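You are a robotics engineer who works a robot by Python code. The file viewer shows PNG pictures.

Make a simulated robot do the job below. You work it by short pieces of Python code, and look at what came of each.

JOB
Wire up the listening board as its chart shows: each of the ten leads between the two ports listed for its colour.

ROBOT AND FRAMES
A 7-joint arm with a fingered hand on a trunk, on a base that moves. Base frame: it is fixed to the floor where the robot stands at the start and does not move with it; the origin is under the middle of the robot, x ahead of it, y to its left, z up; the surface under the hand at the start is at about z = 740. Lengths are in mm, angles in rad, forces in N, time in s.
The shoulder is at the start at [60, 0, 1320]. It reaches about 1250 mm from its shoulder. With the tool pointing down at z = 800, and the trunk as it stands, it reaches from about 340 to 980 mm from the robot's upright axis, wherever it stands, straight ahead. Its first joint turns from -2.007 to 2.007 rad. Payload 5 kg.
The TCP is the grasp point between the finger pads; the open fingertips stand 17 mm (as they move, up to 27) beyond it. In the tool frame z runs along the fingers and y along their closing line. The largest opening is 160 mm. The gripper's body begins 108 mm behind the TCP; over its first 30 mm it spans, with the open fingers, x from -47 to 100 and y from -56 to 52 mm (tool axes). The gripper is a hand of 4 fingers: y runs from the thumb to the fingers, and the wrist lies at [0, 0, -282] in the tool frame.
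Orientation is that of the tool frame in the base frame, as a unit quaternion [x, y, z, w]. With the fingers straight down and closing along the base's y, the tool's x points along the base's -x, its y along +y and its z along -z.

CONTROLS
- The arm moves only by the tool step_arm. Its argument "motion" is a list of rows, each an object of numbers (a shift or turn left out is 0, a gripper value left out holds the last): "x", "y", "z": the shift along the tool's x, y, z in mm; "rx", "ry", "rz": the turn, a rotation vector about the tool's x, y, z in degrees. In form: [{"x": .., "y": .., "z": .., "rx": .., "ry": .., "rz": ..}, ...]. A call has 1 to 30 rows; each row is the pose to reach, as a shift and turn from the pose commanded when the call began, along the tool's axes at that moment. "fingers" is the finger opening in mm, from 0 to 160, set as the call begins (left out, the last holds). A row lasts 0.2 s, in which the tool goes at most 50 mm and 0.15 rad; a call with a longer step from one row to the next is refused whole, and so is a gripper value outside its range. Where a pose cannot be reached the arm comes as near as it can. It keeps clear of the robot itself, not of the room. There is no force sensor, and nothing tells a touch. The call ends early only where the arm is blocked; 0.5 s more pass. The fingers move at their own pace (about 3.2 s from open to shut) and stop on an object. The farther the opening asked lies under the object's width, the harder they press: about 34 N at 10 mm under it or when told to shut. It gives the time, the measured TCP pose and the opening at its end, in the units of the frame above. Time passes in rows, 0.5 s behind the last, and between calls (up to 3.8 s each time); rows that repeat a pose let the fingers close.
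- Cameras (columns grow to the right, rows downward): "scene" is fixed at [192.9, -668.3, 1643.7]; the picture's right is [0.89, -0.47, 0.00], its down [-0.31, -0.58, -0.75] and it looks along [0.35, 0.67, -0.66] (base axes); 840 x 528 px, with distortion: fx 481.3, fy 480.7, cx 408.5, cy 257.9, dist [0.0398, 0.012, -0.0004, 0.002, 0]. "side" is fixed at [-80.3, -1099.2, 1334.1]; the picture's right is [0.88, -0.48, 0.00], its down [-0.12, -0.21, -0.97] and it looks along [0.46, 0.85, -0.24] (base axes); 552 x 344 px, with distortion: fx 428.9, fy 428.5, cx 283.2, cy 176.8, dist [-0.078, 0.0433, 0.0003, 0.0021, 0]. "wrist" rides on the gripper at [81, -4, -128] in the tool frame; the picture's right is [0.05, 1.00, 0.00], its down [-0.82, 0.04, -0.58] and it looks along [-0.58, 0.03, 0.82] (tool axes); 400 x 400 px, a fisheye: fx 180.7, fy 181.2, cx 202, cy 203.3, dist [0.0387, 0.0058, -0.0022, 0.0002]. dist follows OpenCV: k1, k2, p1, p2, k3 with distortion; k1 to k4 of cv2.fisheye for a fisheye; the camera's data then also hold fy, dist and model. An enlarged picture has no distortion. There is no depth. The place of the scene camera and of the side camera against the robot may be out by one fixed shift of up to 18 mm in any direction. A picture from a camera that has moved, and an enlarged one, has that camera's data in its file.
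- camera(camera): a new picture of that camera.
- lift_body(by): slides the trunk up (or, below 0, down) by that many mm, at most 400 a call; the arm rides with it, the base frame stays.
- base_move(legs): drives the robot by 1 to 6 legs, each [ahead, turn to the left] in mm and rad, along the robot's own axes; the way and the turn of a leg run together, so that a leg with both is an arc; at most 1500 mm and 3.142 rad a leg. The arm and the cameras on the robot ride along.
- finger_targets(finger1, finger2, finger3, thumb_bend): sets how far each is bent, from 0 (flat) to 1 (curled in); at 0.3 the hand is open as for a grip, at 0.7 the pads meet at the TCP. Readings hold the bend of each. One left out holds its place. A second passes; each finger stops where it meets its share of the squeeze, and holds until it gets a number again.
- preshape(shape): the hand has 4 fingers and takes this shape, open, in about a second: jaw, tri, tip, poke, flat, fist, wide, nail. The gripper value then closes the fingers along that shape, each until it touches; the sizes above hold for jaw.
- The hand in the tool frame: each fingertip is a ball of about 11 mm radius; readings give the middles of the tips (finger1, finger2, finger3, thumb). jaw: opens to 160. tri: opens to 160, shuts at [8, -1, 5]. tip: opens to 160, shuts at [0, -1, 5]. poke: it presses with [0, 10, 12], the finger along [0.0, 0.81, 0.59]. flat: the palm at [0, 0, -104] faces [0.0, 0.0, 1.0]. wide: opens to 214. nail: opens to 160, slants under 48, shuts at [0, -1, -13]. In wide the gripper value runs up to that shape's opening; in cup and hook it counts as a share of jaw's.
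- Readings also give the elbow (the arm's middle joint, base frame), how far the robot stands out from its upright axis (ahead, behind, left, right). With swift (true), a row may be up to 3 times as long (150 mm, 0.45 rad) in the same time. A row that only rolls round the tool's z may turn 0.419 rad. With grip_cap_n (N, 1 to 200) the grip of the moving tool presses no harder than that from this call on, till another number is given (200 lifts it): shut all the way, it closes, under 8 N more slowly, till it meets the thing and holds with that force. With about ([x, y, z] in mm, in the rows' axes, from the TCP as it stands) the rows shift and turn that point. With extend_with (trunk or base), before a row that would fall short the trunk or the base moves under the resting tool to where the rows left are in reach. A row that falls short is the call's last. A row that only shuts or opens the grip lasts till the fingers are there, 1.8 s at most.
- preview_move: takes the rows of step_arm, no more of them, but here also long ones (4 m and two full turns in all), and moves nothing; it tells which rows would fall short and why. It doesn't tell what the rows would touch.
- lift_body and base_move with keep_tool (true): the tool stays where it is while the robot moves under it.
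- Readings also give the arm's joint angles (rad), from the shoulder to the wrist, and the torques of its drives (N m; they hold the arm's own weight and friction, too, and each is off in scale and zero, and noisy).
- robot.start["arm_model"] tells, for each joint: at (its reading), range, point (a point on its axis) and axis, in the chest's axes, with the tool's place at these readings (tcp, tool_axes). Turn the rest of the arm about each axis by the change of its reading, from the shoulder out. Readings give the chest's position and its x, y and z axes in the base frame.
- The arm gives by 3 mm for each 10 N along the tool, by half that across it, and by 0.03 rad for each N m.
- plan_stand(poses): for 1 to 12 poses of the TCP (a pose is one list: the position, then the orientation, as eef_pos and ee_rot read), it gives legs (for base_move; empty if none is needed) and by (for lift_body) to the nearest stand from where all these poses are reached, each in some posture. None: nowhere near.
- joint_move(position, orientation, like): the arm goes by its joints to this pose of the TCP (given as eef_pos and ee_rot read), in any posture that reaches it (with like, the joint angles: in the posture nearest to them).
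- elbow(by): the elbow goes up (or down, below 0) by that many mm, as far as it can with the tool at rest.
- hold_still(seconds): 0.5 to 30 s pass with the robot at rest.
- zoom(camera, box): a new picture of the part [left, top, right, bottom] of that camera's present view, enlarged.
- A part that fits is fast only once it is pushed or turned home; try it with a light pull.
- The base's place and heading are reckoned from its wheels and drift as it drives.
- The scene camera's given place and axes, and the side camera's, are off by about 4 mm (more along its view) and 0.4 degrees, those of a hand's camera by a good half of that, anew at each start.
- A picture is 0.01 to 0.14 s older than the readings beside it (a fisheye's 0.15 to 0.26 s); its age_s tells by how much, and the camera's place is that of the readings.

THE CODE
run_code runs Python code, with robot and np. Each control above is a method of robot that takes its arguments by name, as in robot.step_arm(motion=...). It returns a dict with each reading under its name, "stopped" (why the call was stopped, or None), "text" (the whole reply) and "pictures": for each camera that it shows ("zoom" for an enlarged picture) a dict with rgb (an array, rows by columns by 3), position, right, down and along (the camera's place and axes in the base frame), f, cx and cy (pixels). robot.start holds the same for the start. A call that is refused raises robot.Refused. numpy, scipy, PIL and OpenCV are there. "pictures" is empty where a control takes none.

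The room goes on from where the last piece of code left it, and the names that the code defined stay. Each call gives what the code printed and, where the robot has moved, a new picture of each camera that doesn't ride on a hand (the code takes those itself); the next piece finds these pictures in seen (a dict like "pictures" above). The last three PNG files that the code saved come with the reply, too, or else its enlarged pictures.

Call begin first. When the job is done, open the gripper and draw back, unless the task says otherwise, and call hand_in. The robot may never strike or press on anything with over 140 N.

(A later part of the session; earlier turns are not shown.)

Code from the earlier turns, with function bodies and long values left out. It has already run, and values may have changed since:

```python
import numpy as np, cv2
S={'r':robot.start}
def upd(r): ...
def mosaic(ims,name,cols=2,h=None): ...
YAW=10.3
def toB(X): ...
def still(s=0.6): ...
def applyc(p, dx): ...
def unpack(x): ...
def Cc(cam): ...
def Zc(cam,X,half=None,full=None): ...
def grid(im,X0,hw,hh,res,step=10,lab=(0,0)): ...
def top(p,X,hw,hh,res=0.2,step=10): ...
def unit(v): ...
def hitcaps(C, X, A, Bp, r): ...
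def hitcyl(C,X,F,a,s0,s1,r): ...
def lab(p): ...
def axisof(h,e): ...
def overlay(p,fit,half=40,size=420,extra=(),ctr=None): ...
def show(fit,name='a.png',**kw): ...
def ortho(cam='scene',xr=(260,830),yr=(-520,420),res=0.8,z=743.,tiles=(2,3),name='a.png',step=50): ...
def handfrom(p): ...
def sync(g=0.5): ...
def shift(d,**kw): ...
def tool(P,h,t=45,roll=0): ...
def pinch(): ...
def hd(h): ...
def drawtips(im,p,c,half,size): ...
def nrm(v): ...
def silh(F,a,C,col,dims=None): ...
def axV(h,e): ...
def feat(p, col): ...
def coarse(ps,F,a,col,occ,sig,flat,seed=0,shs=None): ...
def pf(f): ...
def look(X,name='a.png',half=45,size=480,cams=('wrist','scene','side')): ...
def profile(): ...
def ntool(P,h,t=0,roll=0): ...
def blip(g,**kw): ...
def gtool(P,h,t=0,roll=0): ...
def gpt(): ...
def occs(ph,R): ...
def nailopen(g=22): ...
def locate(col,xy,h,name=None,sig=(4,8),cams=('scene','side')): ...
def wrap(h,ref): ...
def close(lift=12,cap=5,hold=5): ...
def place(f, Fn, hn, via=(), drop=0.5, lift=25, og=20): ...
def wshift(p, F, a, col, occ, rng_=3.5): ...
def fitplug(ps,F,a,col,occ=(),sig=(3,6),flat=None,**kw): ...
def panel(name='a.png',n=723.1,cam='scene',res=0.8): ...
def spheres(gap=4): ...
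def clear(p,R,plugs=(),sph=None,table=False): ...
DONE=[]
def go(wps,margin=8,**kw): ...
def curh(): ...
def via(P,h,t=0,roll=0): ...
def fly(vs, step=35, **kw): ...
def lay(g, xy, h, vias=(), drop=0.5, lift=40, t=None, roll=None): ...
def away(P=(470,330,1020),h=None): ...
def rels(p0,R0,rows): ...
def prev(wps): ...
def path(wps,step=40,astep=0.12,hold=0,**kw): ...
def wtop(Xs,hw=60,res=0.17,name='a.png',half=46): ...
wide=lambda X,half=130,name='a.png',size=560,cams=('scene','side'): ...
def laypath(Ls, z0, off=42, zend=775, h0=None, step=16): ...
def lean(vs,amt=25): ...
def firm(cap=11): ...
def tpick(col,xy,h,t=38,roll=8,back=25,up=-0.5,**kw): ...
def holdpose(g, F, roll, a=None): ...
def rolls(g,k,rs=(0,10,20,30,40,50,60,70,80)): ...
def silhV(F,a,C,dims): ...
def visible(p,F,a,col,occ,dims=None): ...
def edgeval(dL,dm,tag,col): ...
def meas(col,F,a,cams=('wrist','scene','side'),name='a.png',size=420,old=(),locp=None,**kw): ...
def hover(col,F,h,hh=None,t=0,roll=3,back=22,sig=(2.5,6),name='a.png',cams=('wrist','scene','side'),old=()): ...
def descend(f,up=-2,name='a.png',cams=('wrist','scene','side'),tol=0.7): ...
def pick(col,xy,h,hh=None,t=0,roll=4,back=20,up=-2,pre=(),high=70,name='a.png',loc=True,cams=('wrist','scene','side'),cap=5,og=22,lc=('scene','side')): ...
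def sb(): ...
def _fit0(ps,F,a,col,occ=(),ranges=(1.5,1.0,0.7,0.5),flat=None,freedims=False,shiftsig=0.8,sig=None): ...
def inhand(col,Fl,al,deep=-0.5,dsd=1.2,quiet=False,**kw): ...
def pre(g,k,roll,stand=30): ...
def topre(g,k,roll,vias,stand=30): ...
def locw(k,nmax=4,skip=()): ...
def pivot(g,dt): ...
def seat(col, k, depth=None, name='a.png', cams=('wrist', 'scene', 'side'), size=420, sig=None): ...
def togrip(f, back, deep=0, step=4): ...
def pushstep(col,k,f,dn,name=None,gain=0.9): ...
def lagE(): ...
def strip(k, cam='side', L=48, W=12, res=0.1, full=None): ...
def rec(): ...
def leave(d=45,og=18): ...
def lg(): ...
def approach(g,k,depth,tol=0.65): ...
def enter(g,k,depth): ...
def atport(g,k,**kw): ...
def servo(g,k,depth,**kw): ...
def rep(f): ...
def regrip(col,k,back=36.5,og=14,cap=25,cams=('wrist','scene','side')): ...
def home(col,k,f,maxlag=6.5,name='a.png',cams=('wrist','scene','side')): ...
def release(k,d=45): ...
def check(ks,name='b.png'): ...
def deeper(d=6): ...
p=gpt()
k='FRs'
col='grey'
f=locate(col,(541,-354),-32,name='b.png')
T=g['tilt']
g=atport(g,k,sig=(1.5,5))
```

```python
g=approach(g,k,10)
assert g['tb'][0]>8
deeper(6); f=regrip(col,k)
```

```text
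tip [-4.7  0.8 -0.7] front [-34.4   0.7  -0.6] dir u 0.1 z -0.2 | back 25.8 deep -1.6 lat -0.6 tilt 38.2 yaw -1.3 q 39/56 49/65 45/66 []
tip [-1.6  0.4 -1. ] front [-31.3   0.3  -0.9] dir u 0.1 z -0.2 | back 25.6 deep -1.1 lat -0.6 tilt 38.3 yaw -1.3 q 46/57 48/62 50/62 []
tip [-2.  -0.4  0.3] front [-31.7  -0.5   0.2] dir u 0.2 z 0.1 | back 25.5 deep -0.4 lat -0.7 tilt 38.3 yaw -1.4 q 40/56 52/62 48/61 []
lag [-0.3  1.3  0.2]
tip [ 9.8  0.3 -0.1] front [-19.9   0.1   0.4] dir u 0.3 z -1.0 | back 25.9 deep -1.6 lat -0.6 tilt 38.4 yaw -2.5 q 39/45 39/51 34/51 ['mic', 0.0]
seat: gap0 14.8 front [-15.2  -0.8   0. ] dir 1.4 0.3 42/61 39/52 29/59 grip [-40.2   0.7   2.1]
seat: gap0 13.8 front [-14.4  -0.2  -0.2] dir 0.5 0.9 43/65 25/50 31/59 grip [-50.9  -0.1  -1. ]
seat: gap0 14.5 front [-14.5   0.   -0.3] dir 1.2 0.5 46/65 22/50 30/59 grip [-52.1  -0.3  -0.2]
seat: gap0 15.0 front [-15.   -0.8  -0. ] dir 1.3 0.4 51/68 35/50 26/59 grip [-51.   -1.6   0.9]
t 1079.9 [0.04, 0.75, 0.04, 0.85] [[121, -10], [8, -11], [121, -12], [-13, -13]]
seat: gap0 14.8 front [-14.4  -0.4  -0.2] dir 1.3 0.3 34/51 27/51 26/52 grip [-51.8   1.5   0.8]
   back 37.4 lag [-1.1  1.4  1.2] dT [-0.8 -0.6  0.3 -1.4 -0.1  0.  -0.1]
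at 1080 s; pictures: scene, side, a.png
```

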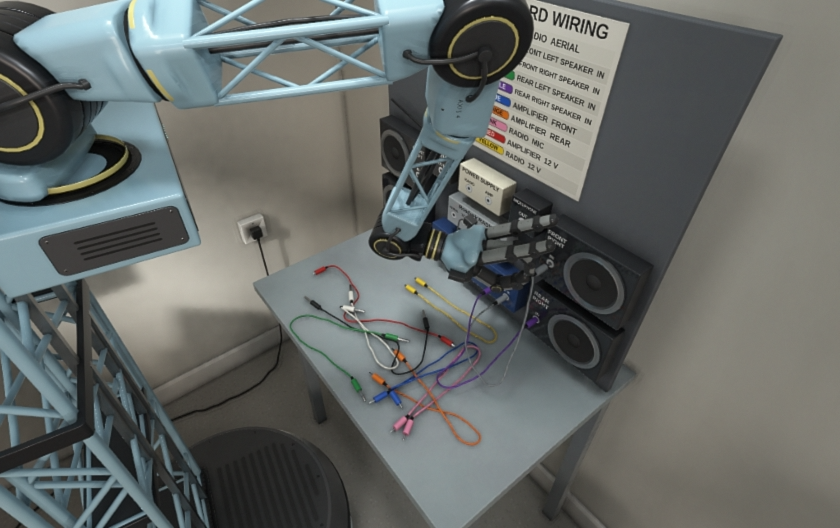

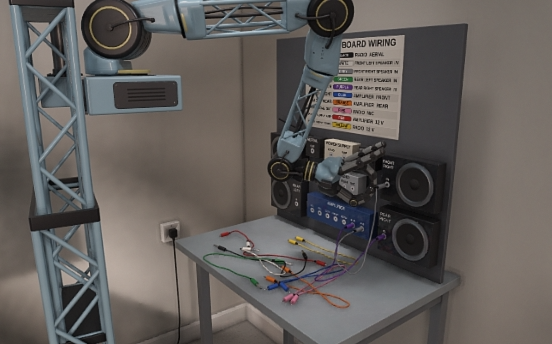

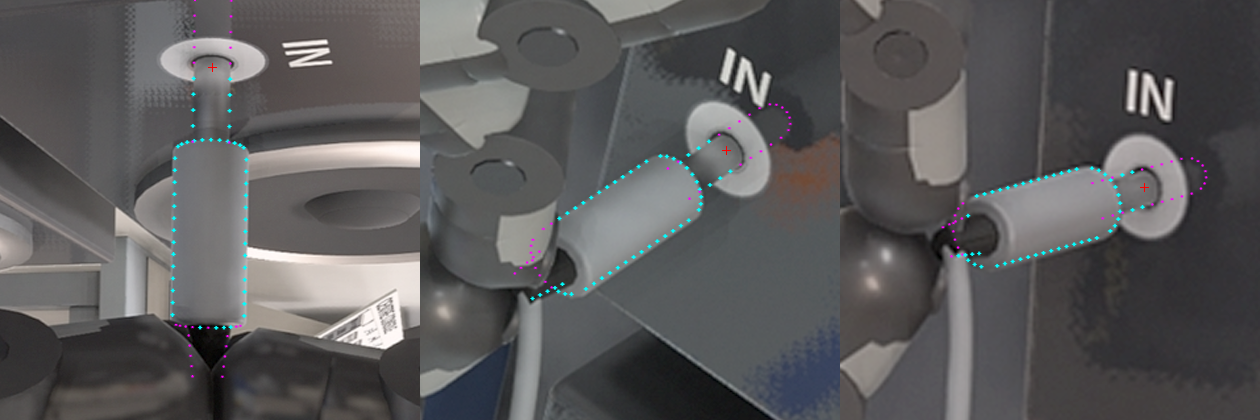

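```python
f=home(col,k,f)
```

```text
seat: gap0 11.8 front [-12.   -0.2  -0.3] dir 1.6 0.5 27/46 22/48 21/48 grip [-48.9   0.7   0.3]
   back 36.9 lag [-1.9  0.1  0.2] dT [-1.5 -2.5  0.9 -2.6 -0.8  0.  -0.1]
seat: gap0 2.2 front [-2.1  0.1 -0.2] dir 0.9 0.5 21/44 14/46 17/53 grip [-45.8   0.5   0. ]
   back 43.6 lag [-3.3  0.1 -0.2] dT [-2.4 -3.8  2.9 -5.  -2.   0.3 -0.1]
seat: gap0 2.5 front [-2.3  0.2 -0.1] dir 0.2 0.8 28/49 17/45 20/50 grip [-43.    0.9  -0.1]
   back 40.7 lag [-2.9  0.7  0.3] dT [-2.7 -3.   2.4 -3.  -2.   0.2 -0.1]
seat: gap0 2.5 front [-2.7  0.1 -0.2] dir 0.6 0.2 28/49 18/45 20/48 grip [-41.2   1.3   0.4]
   back 38.6 lag [-3.6  0.6  0.1] dT [-1.6 -3.9  3.1 -3.7 -1.8  0.1  0. ]
seat: gap0 1.2 front [-1.8  0.4 -0.4] dir 2.4 -0.7 32/52 24/45 23/49 grip [-39.4   1.1   0.6]
   back 37.6 lag [-4.9  0.4 -0.3] dT [-3.3 -4.2  3.  -4.4 -2.1  0.2  0. ]
seat: gap0 2.5 front [-2.6  0.3  0. ] dir 2.3 1.5 23/42 29/42 20/44 grip [-41.2   0.2  -0.2]
   back 38.6 lag [-4.5  0.7  0.6] dT [-2.  -4.7  2.4 -4.8 -2.1  0.3 -0. ]
seat: gap0 2.2 front [-1.4 -0.7 -0.2] dir 1.7 -0.5 25/40 24/44 16/46 grip [-37.4   0.4   0.7]
   back 36.0 lag [-4.8  0.4 -0.5] dT [-2.  -4.1  3.1 -4.5 -2.1  0.3  0. ]
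seat: gap0 2.2 front [-2.5  0.1 -0.1] dir 1.2 0.9 26/36 15/41 12/38 grip [-39.7  -0.7  -0.5]
   back 37.3 lag [-6.  -0.1 -0.3] dT [-3.8 -5.6  4.2 -5.5 -3.1  0.5  0.1]
seat: gap0 2.2 front [-1.5 -0.8  0.2] dir 0.7 0.6 24/35 23/43 13/41 grip [-38.9  -0.6  -0. ]
   back 37.4 lag [-8.1 -0.1 -0.4] dT [-4.6 -7.6  5.6 -6.9 -3.9  0.6  0. ]
seat: gap0 1.8 front [ 0.  -0.7  0.1] dir 1.1 0.0 15/25 23/32 15/34 grip [-36.6   0.1  -0. ]
   back 36.6 lag [-9.5  1.  -0.5] dT [-5.5 -8.7  5.4 -9.3 -4.7  0.4  0.1]
at 1093 s; pictures: scene, side, a.png, b.png
```

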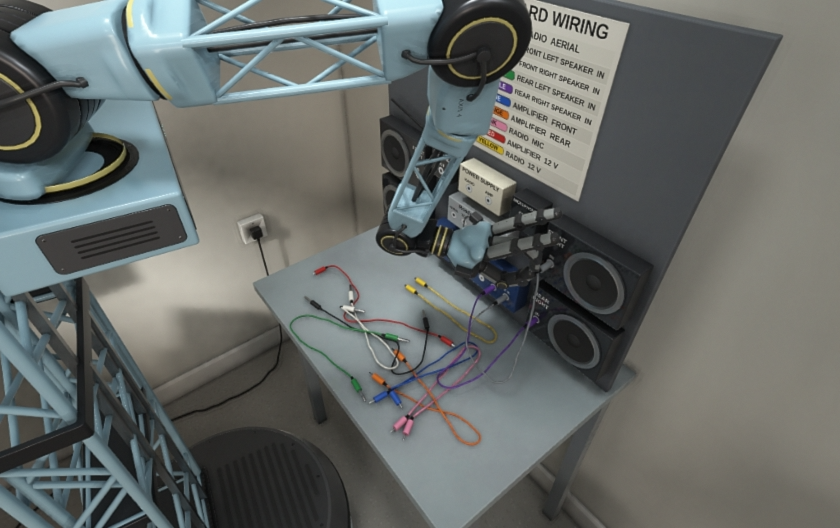

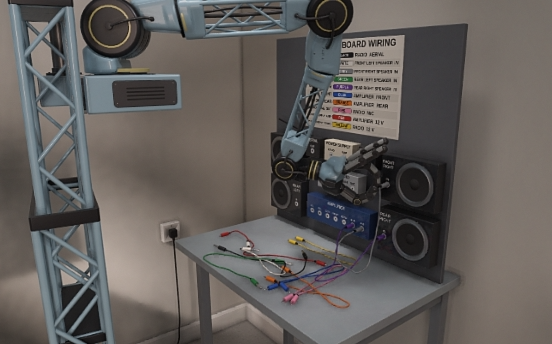

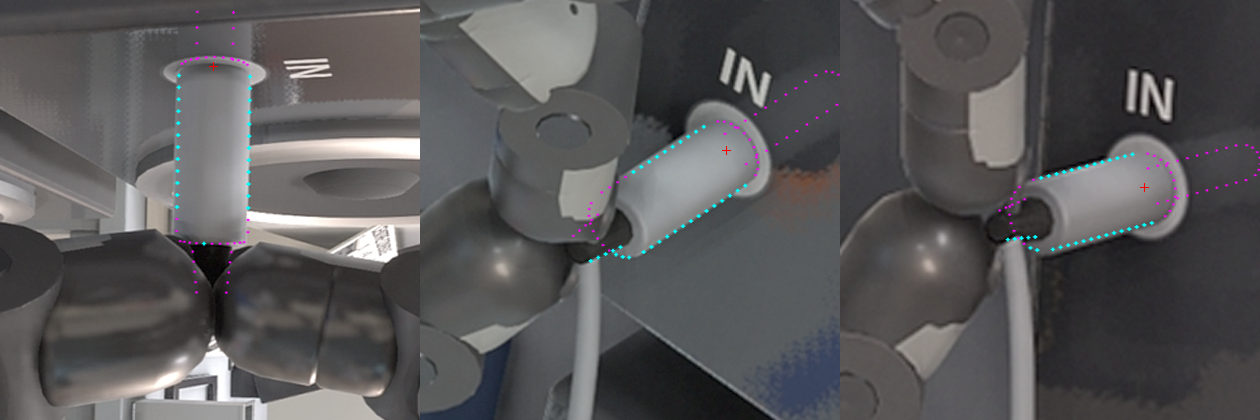

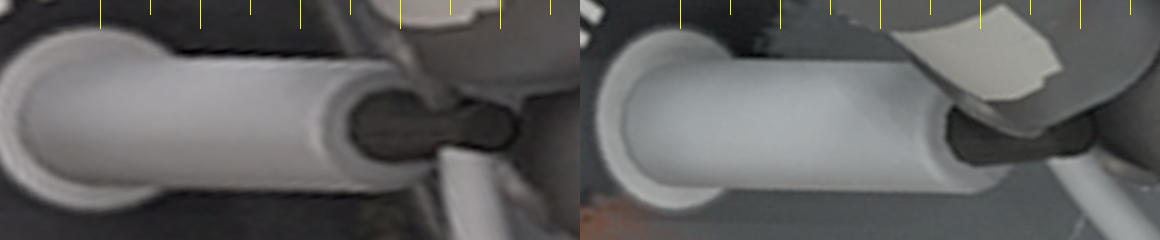

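```python
release(k); p=gpt(); fly([via(p+[-60,20,30],YAW,25,50),via((480,200,1020),0,10,0)],step=30); still(); sync(1)
check(DONE); ortho(name='a.png'); print(S['r']['elbow'])
```

```text
[505.2, -231.9, 1443.1]
at 1105 s; pictures: scene, side, b.png, a.png
```

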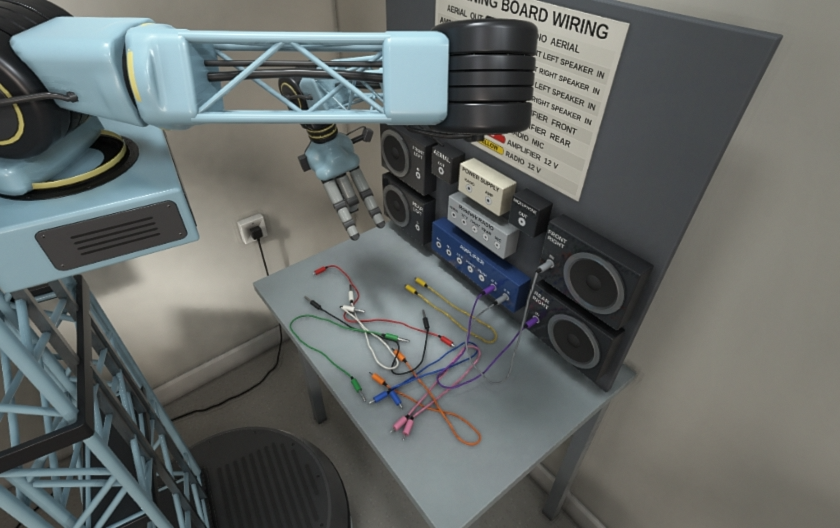

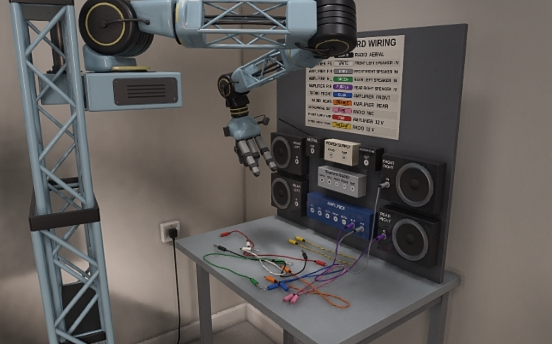

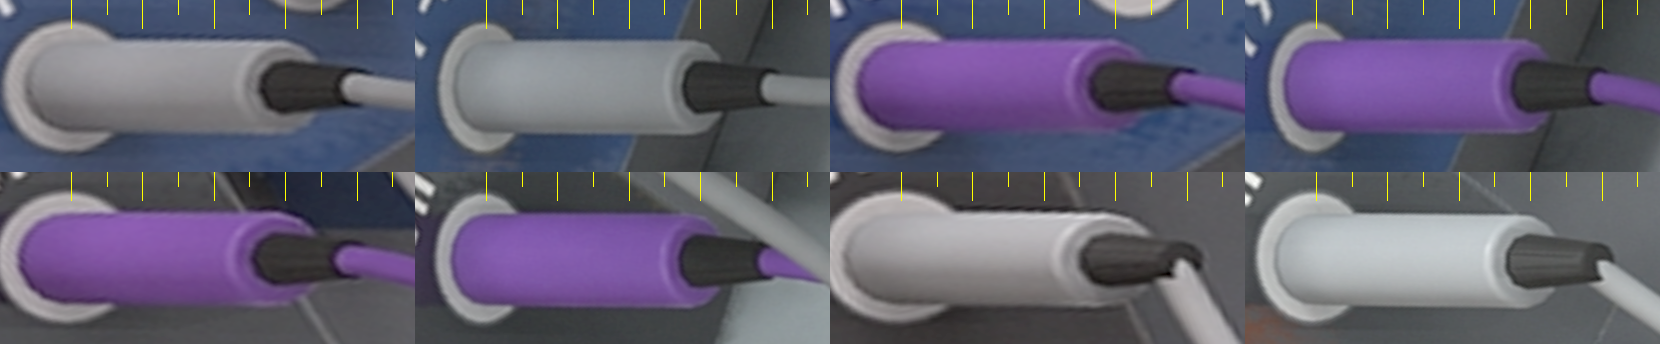

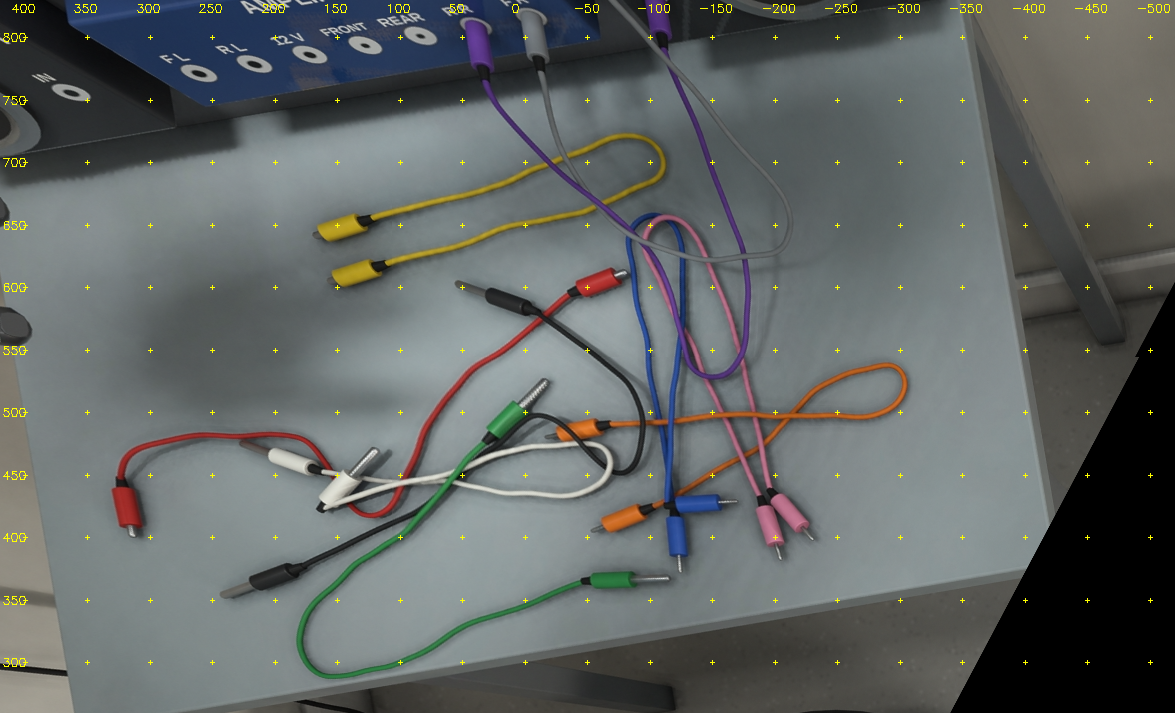

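```python
fly([via((440,-20,960),-10,0,4),via((400,-120,930),0,0,4)],step=30); still(); sync(1)
ims=[]
for X in ((450,-90,745),(480,-200,745),(620,-120,745)):
    p=Zc('wrist',np.array(X,float),half=70); im=top(p,X,75,75,0.27,25); ims.append((255*(im/255.)**0.75).astype(np.uint8))
mosaic(ims,'a.png',3)
mosaic([look(np.array(X,float),None,half=75,size=555,cams=('side',))[0] for X in ((450,-90,745),(480,-200,745),(620,-120,745))],'b.png',3)
```

```text
at 1108 s; pictures: scene, side, a.png, b.png
```

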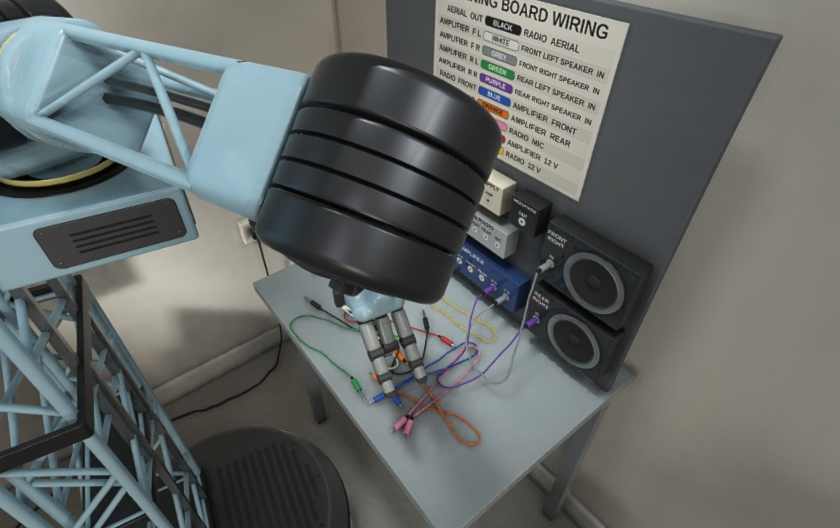

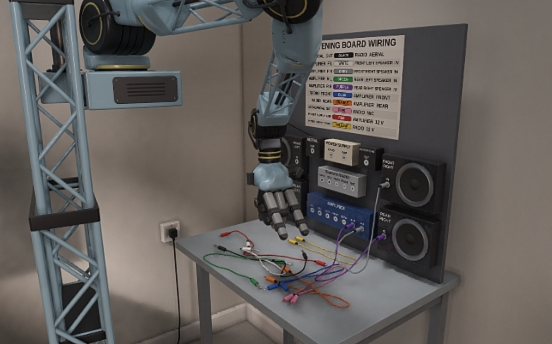

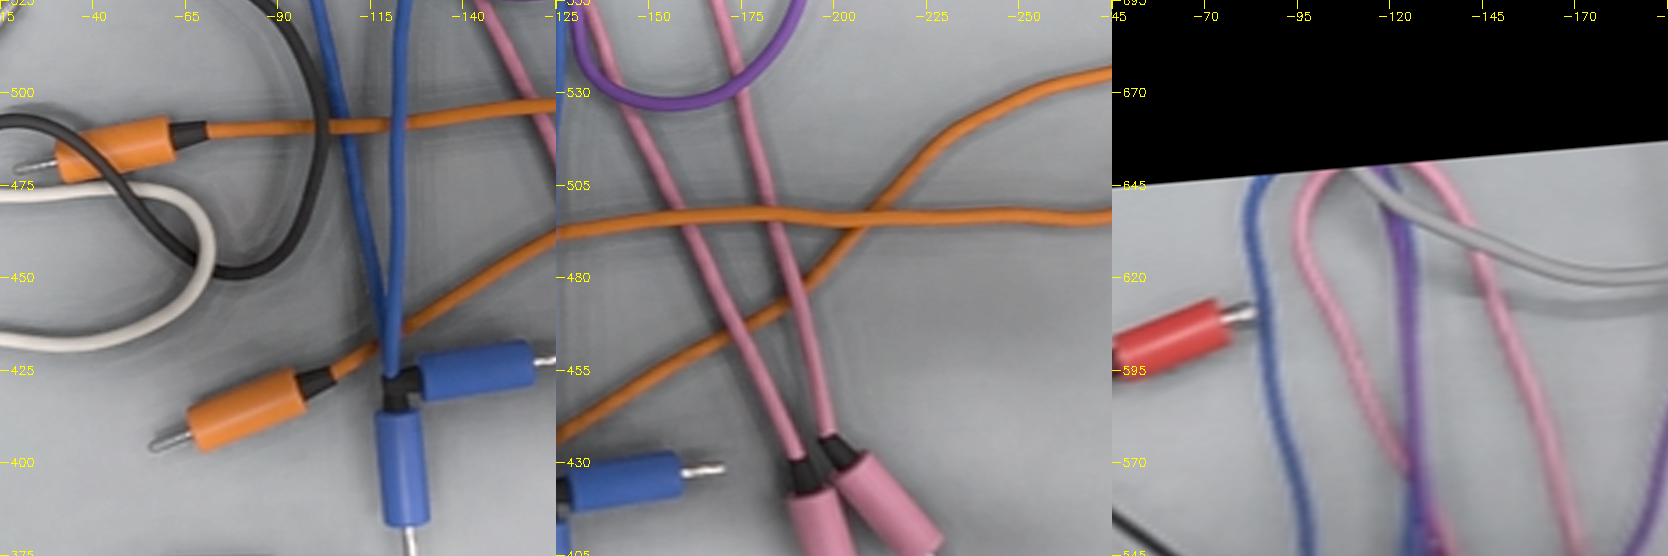

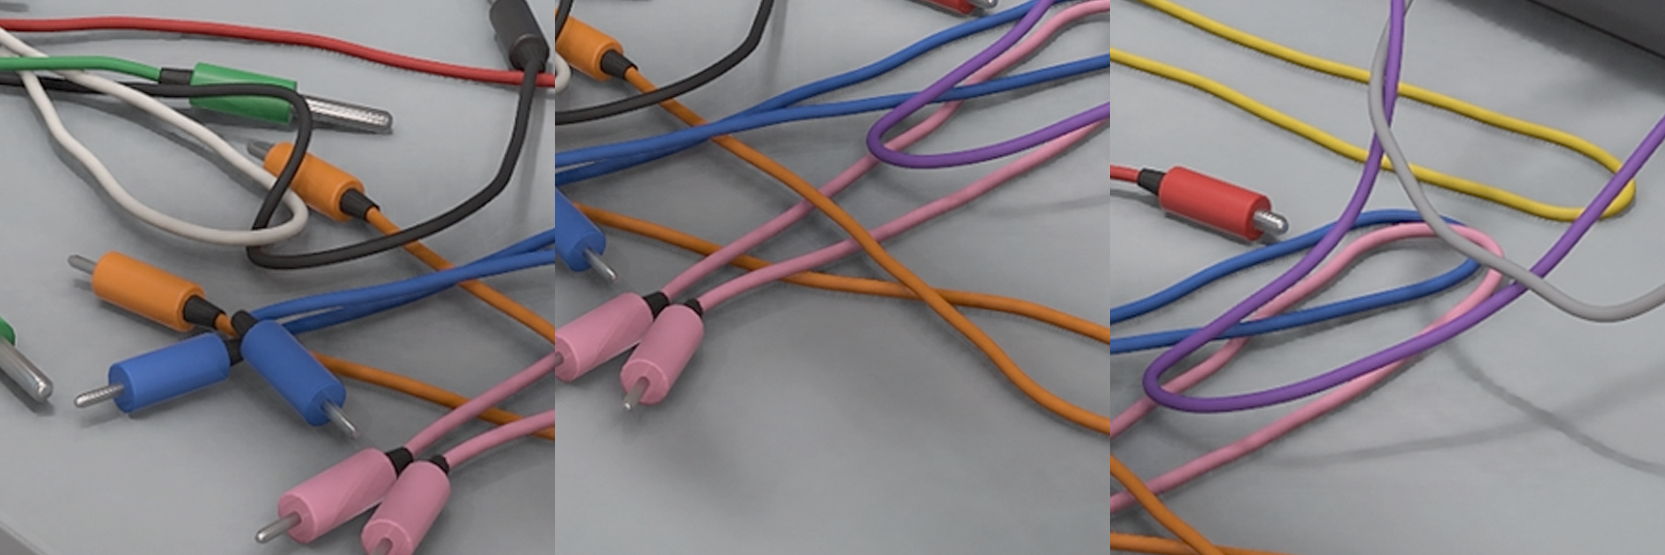

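```python
fly([via((440,0,960),-30,0,4),via((470,220,1020),-40,0,4)],step=30); upd(robot.elbow(by=250)); still(); sync(1)
f=locate('blue',(428,-158),-85,name='b.png'); pf(f)
g=pick('blue',f['F'][:2],f['h'],back=12,roll=4,og=20,pre=[via((450,-100,930),-85,0,4)],high=60)
```

```text
blue F [ 428.6 -155.6  746. ] h -83.7 e 0.0 q ['27/75', '25/69'] sh [] sd [0.2 0.3 0.1 0.6 0.2]
blue F [ 428.6 -154.9  746. ] h -83.8 e -0.0 q ['30/78', '19/70'] sh [] sd [0.2 0.2 0.1 0.6 0.2]
blue F [ 428.6 -155.9  746.1] h -82.6 e -0.0 q ['54/78', '26/70', '21/65'] sh [ 1.1 -0.1 -0.3] sd [0.1 0.2 0.1 0.3 0.2]
descend  [-0.1 -0.9  0.8] 54/72 [-0.9 -1.   0.5] 52/70 [-1.   0.7  1.5] 51/74
t 1127.0 [0.14, 0.74, 0.15, 0.59] [[111, -5], [12, -12], [109, -2], [-16, -14]]
inhand: back 12.7 deep 1.1 lat -0.4 tilt 6.1 yaw -0.6 q 41/57 12/35 18/41 F [ 428.7 -156.4  756.2]
at 1128 s; pictures: scene, side, b.png, a.png
```

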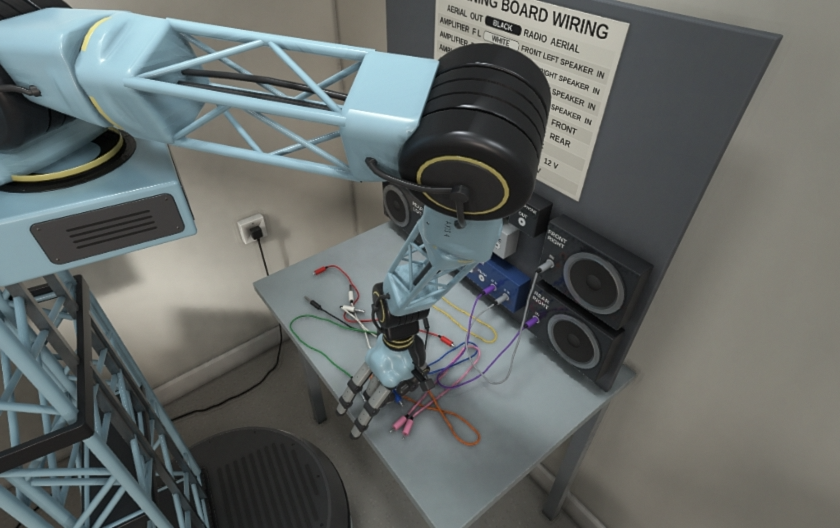

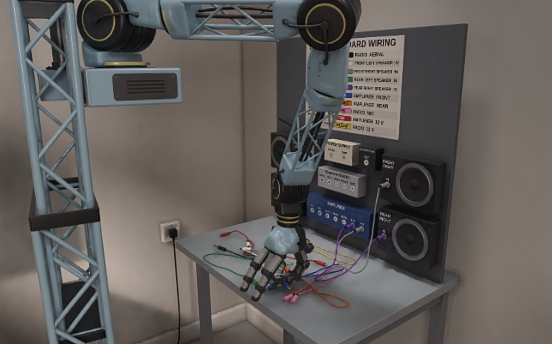

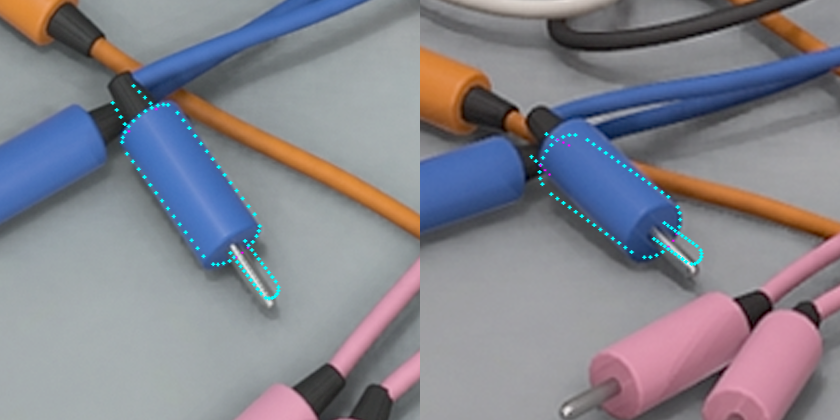

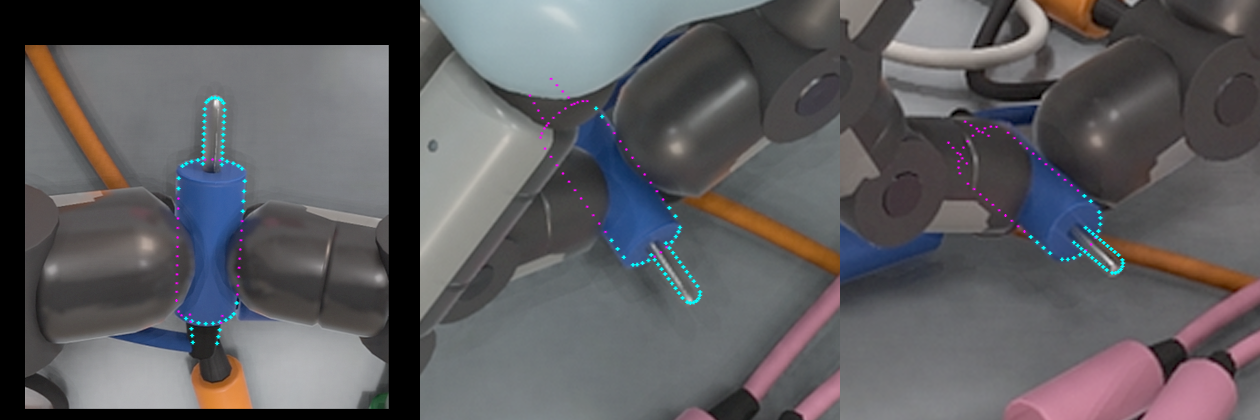

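```python
h=curh()
fly([via((435,-140,800),h,0,4),via((470,-70,900),-100,0,4),via((500,-20,1020),-100,0,4)],step=18); still()
wide((540,-90,830),half=190,size=700)
```

```text
at 1133 s; pictures: scene, side, a.png
```

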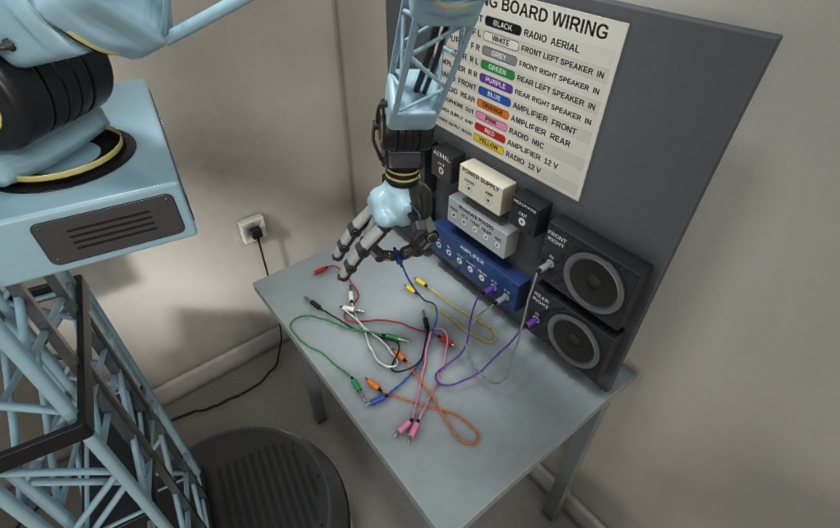

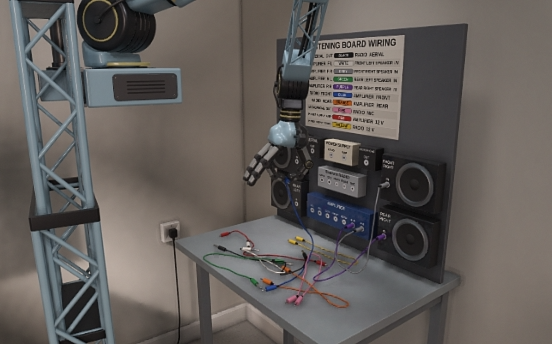

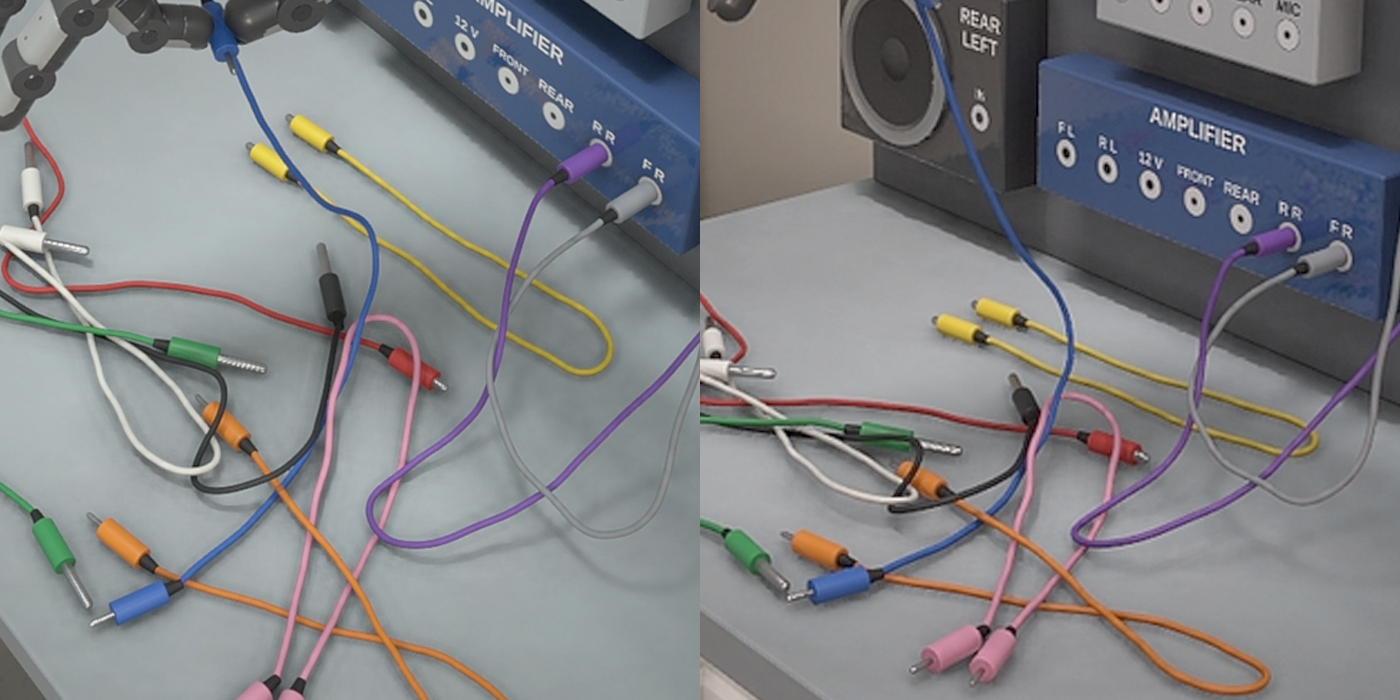

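```python
fly([via((530,-20,1110),-100,0,4),via((545,-30,1200),-100,0,4)],step=14); still()
wide((520,-110,830),half=190,size=700)
```

```text
at 1137 s; pictures: scene, side, a.png
```

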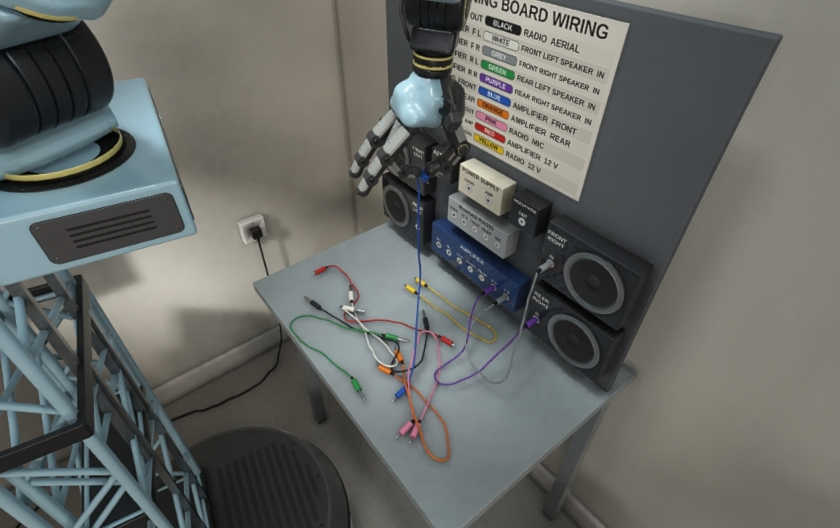

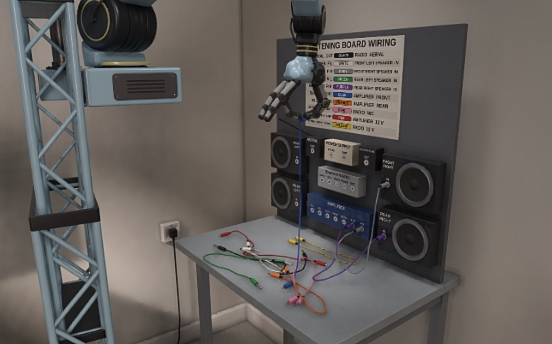

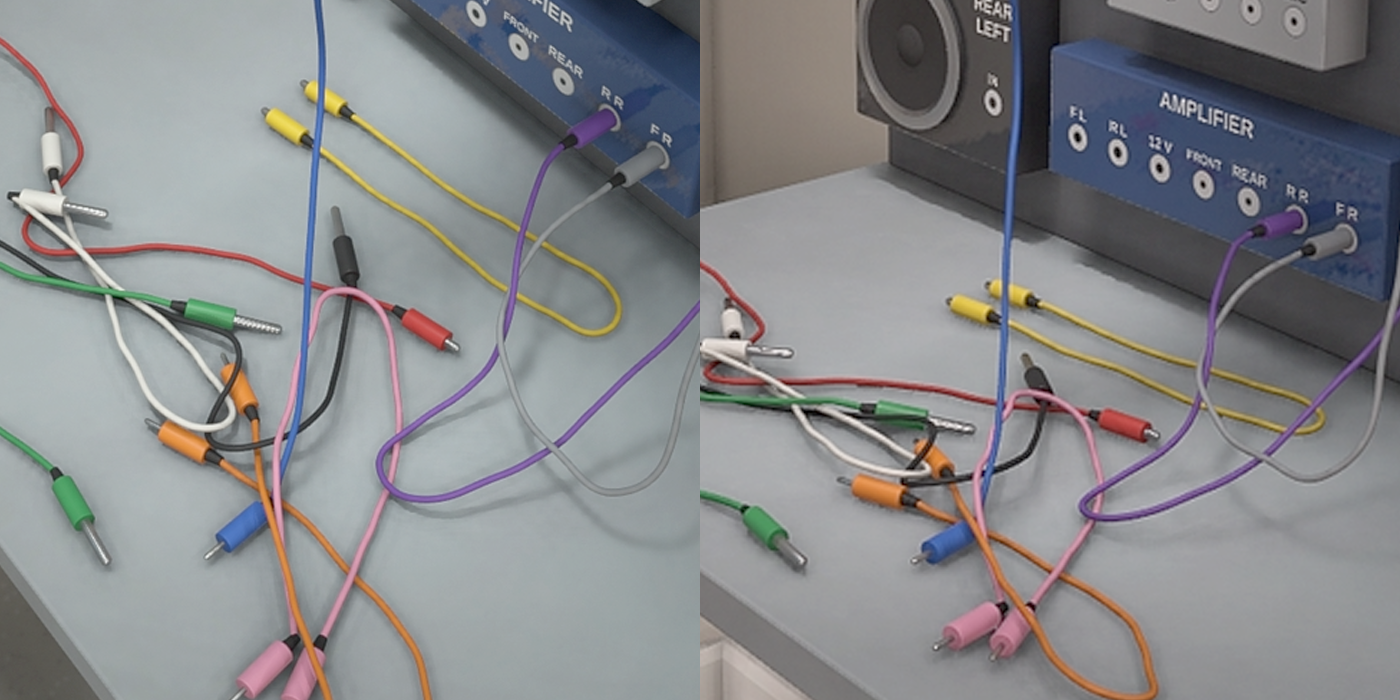

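```python
fly([via((530,-60,1260),-100,0,4),via((520,-70,1345),-100,0,4)],step=12); still(1)
wide((500,-110,830),half=190,size=700)
```

```text
at 1143 s; pictures: scene, side, a.png
```

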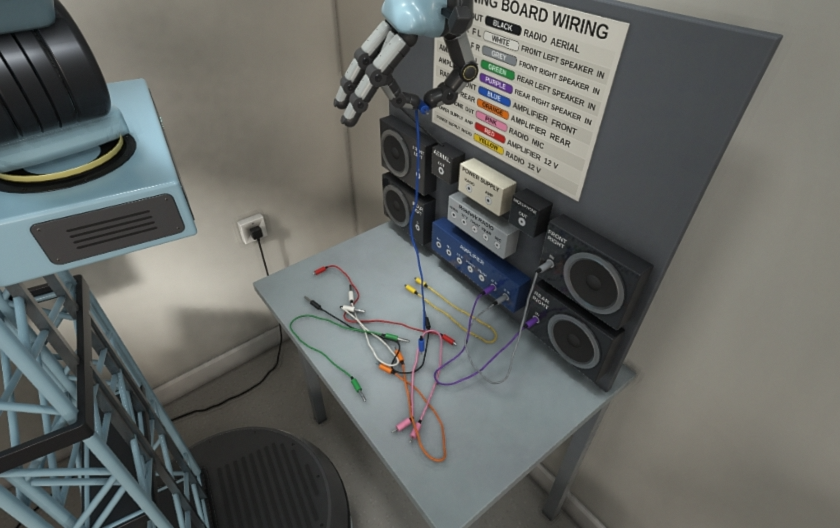

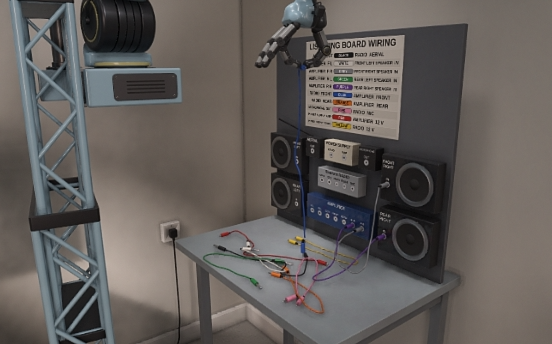

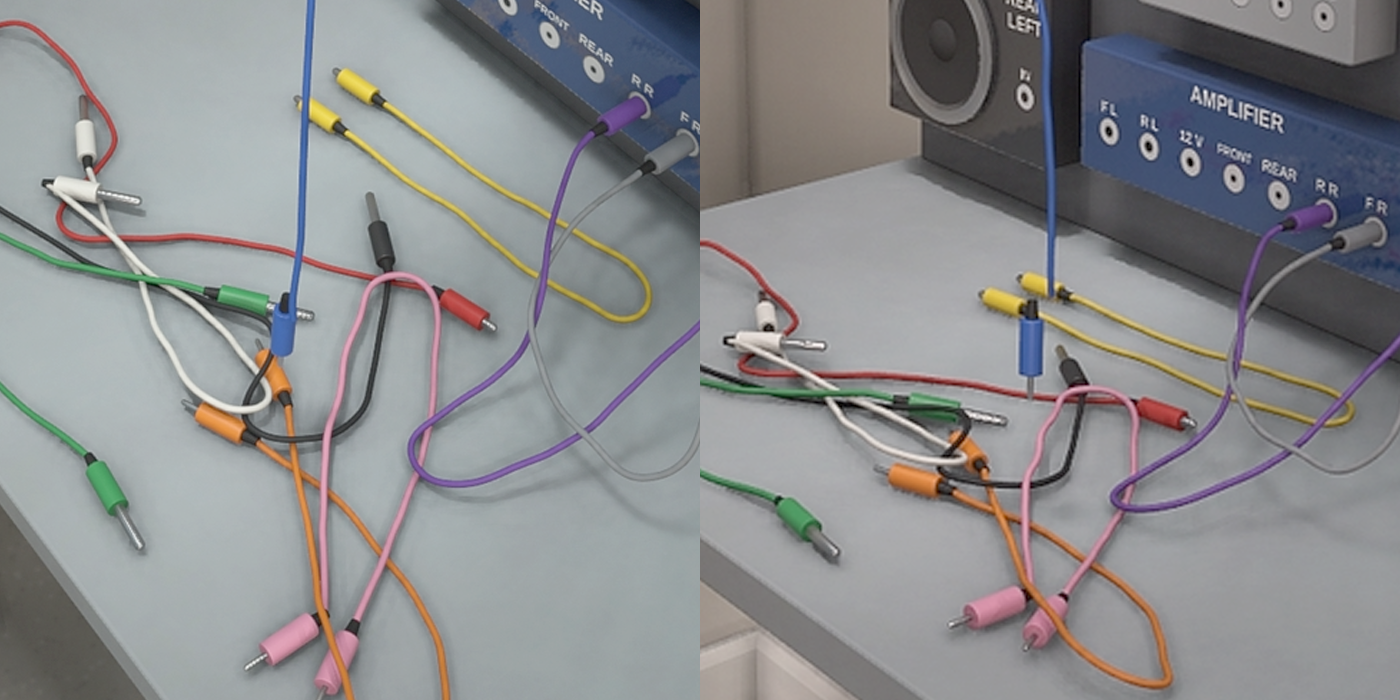

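```python
fly([via((540,100,1350),-80,0,4),via((610,320,1340),-70,0,4)],step=20); still(2.5)
def laydown(Ls,z0,drag=35,hmin=-100,hmax=400,h0=-170,off=26):
    vs=laypath(Ls,z0,off=off,h0=h0); vs=[(P+[0,0,0 if i==0 else min(drag,np.linalg.norm(P[:2]-vs[0][0][:2]))*0.0],min(max(h,hmin),hmax),0,4) for i,(P,h,t,r) in enumerate(vs)]
    return lean(vs)
P0=gpt(); ims=look(P0*[1,1,0]+[0,0,820],'a.png',half=90,size=500,cams=('scene','side'))
print(P0,S['r']['joint angles'])
```

```text
[ 610.  320. 1340.] [0.298, 0.86, 1.232, 1.772, 2.318, -1.225, 0.841]
at 1155 s; pictures: scene, side, a.png
```

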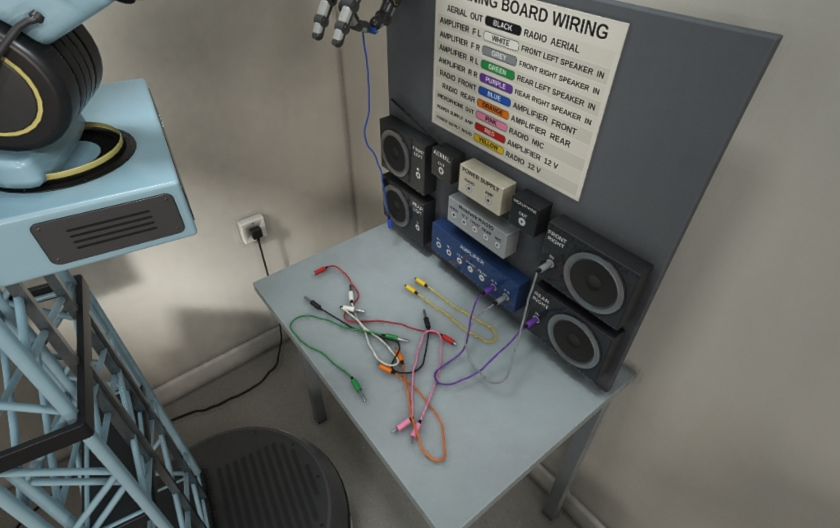

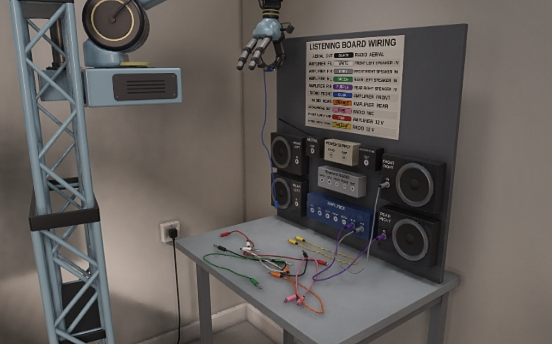

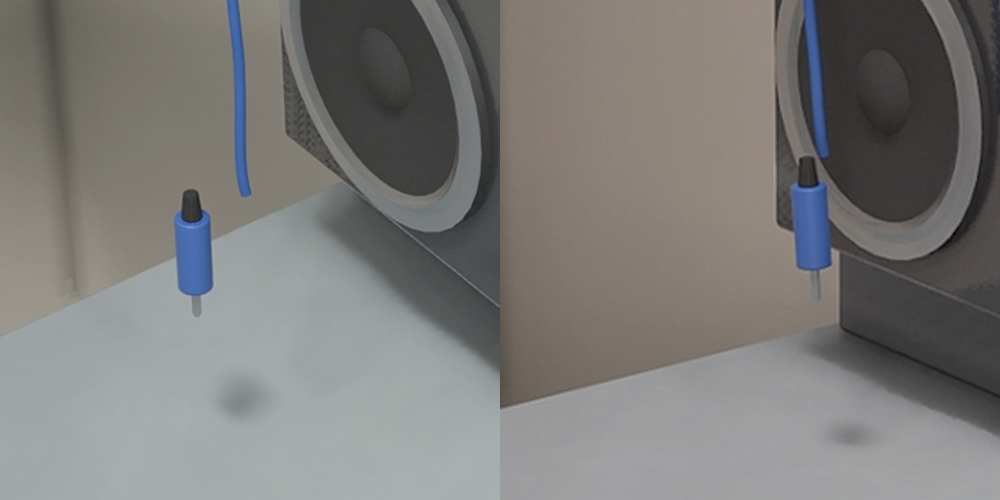

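```python
fly([via((615,305,1268),-70,0,4)],step=12); still(1)
vs=[via((570,305,1245),-70,0,4),via((520,305,1205),-70,0,4),via((450,305,1140),-70,0,4),via((400,290,1070),-80,0,4),via((385,240,1005),-80,0,4),via((430,205,945),-40,0,4),via((500,210,870),0,0,4)]
fly(lean(vs),step=16); still()
wide((540,280,760),half=170,size=600)
```

```text
at 1171 s; pictures: scene, side, a.png
```

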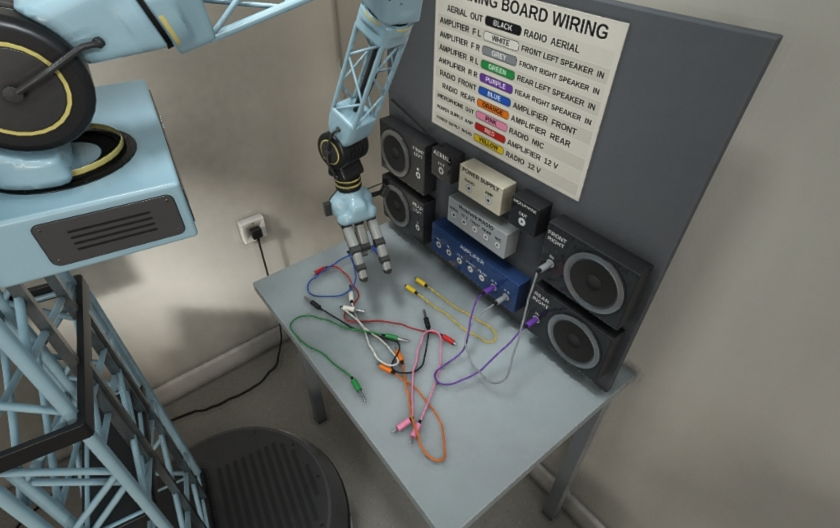

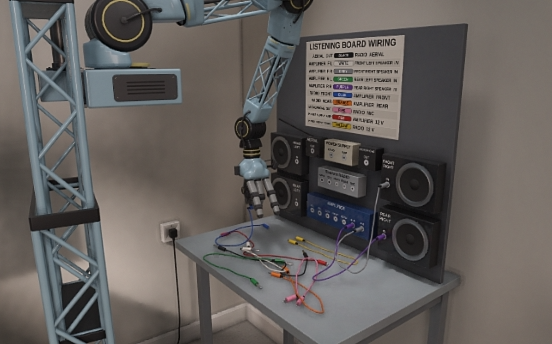

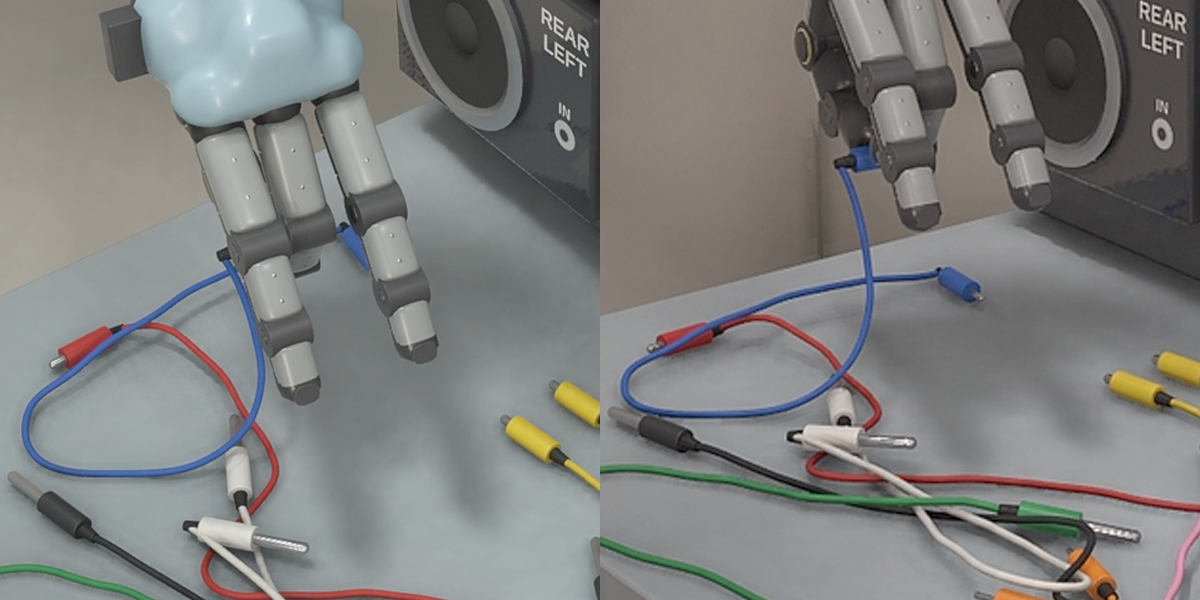

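```python
g['hh']=g['ph']=curh()
lay(g,(575,208),0,vias=[((545,208,805),0)],drop=0.5)
fly([via((500,250,900),0,0,0),via((450,280,1020),0,0,0)]); still(); sync(1); print(S['r']['elbow'])
ortho(name='a.png')
```

```text
[491.9, 41.7, 1701.0]
at 1180 s; pictures: scene, side, a.png
```

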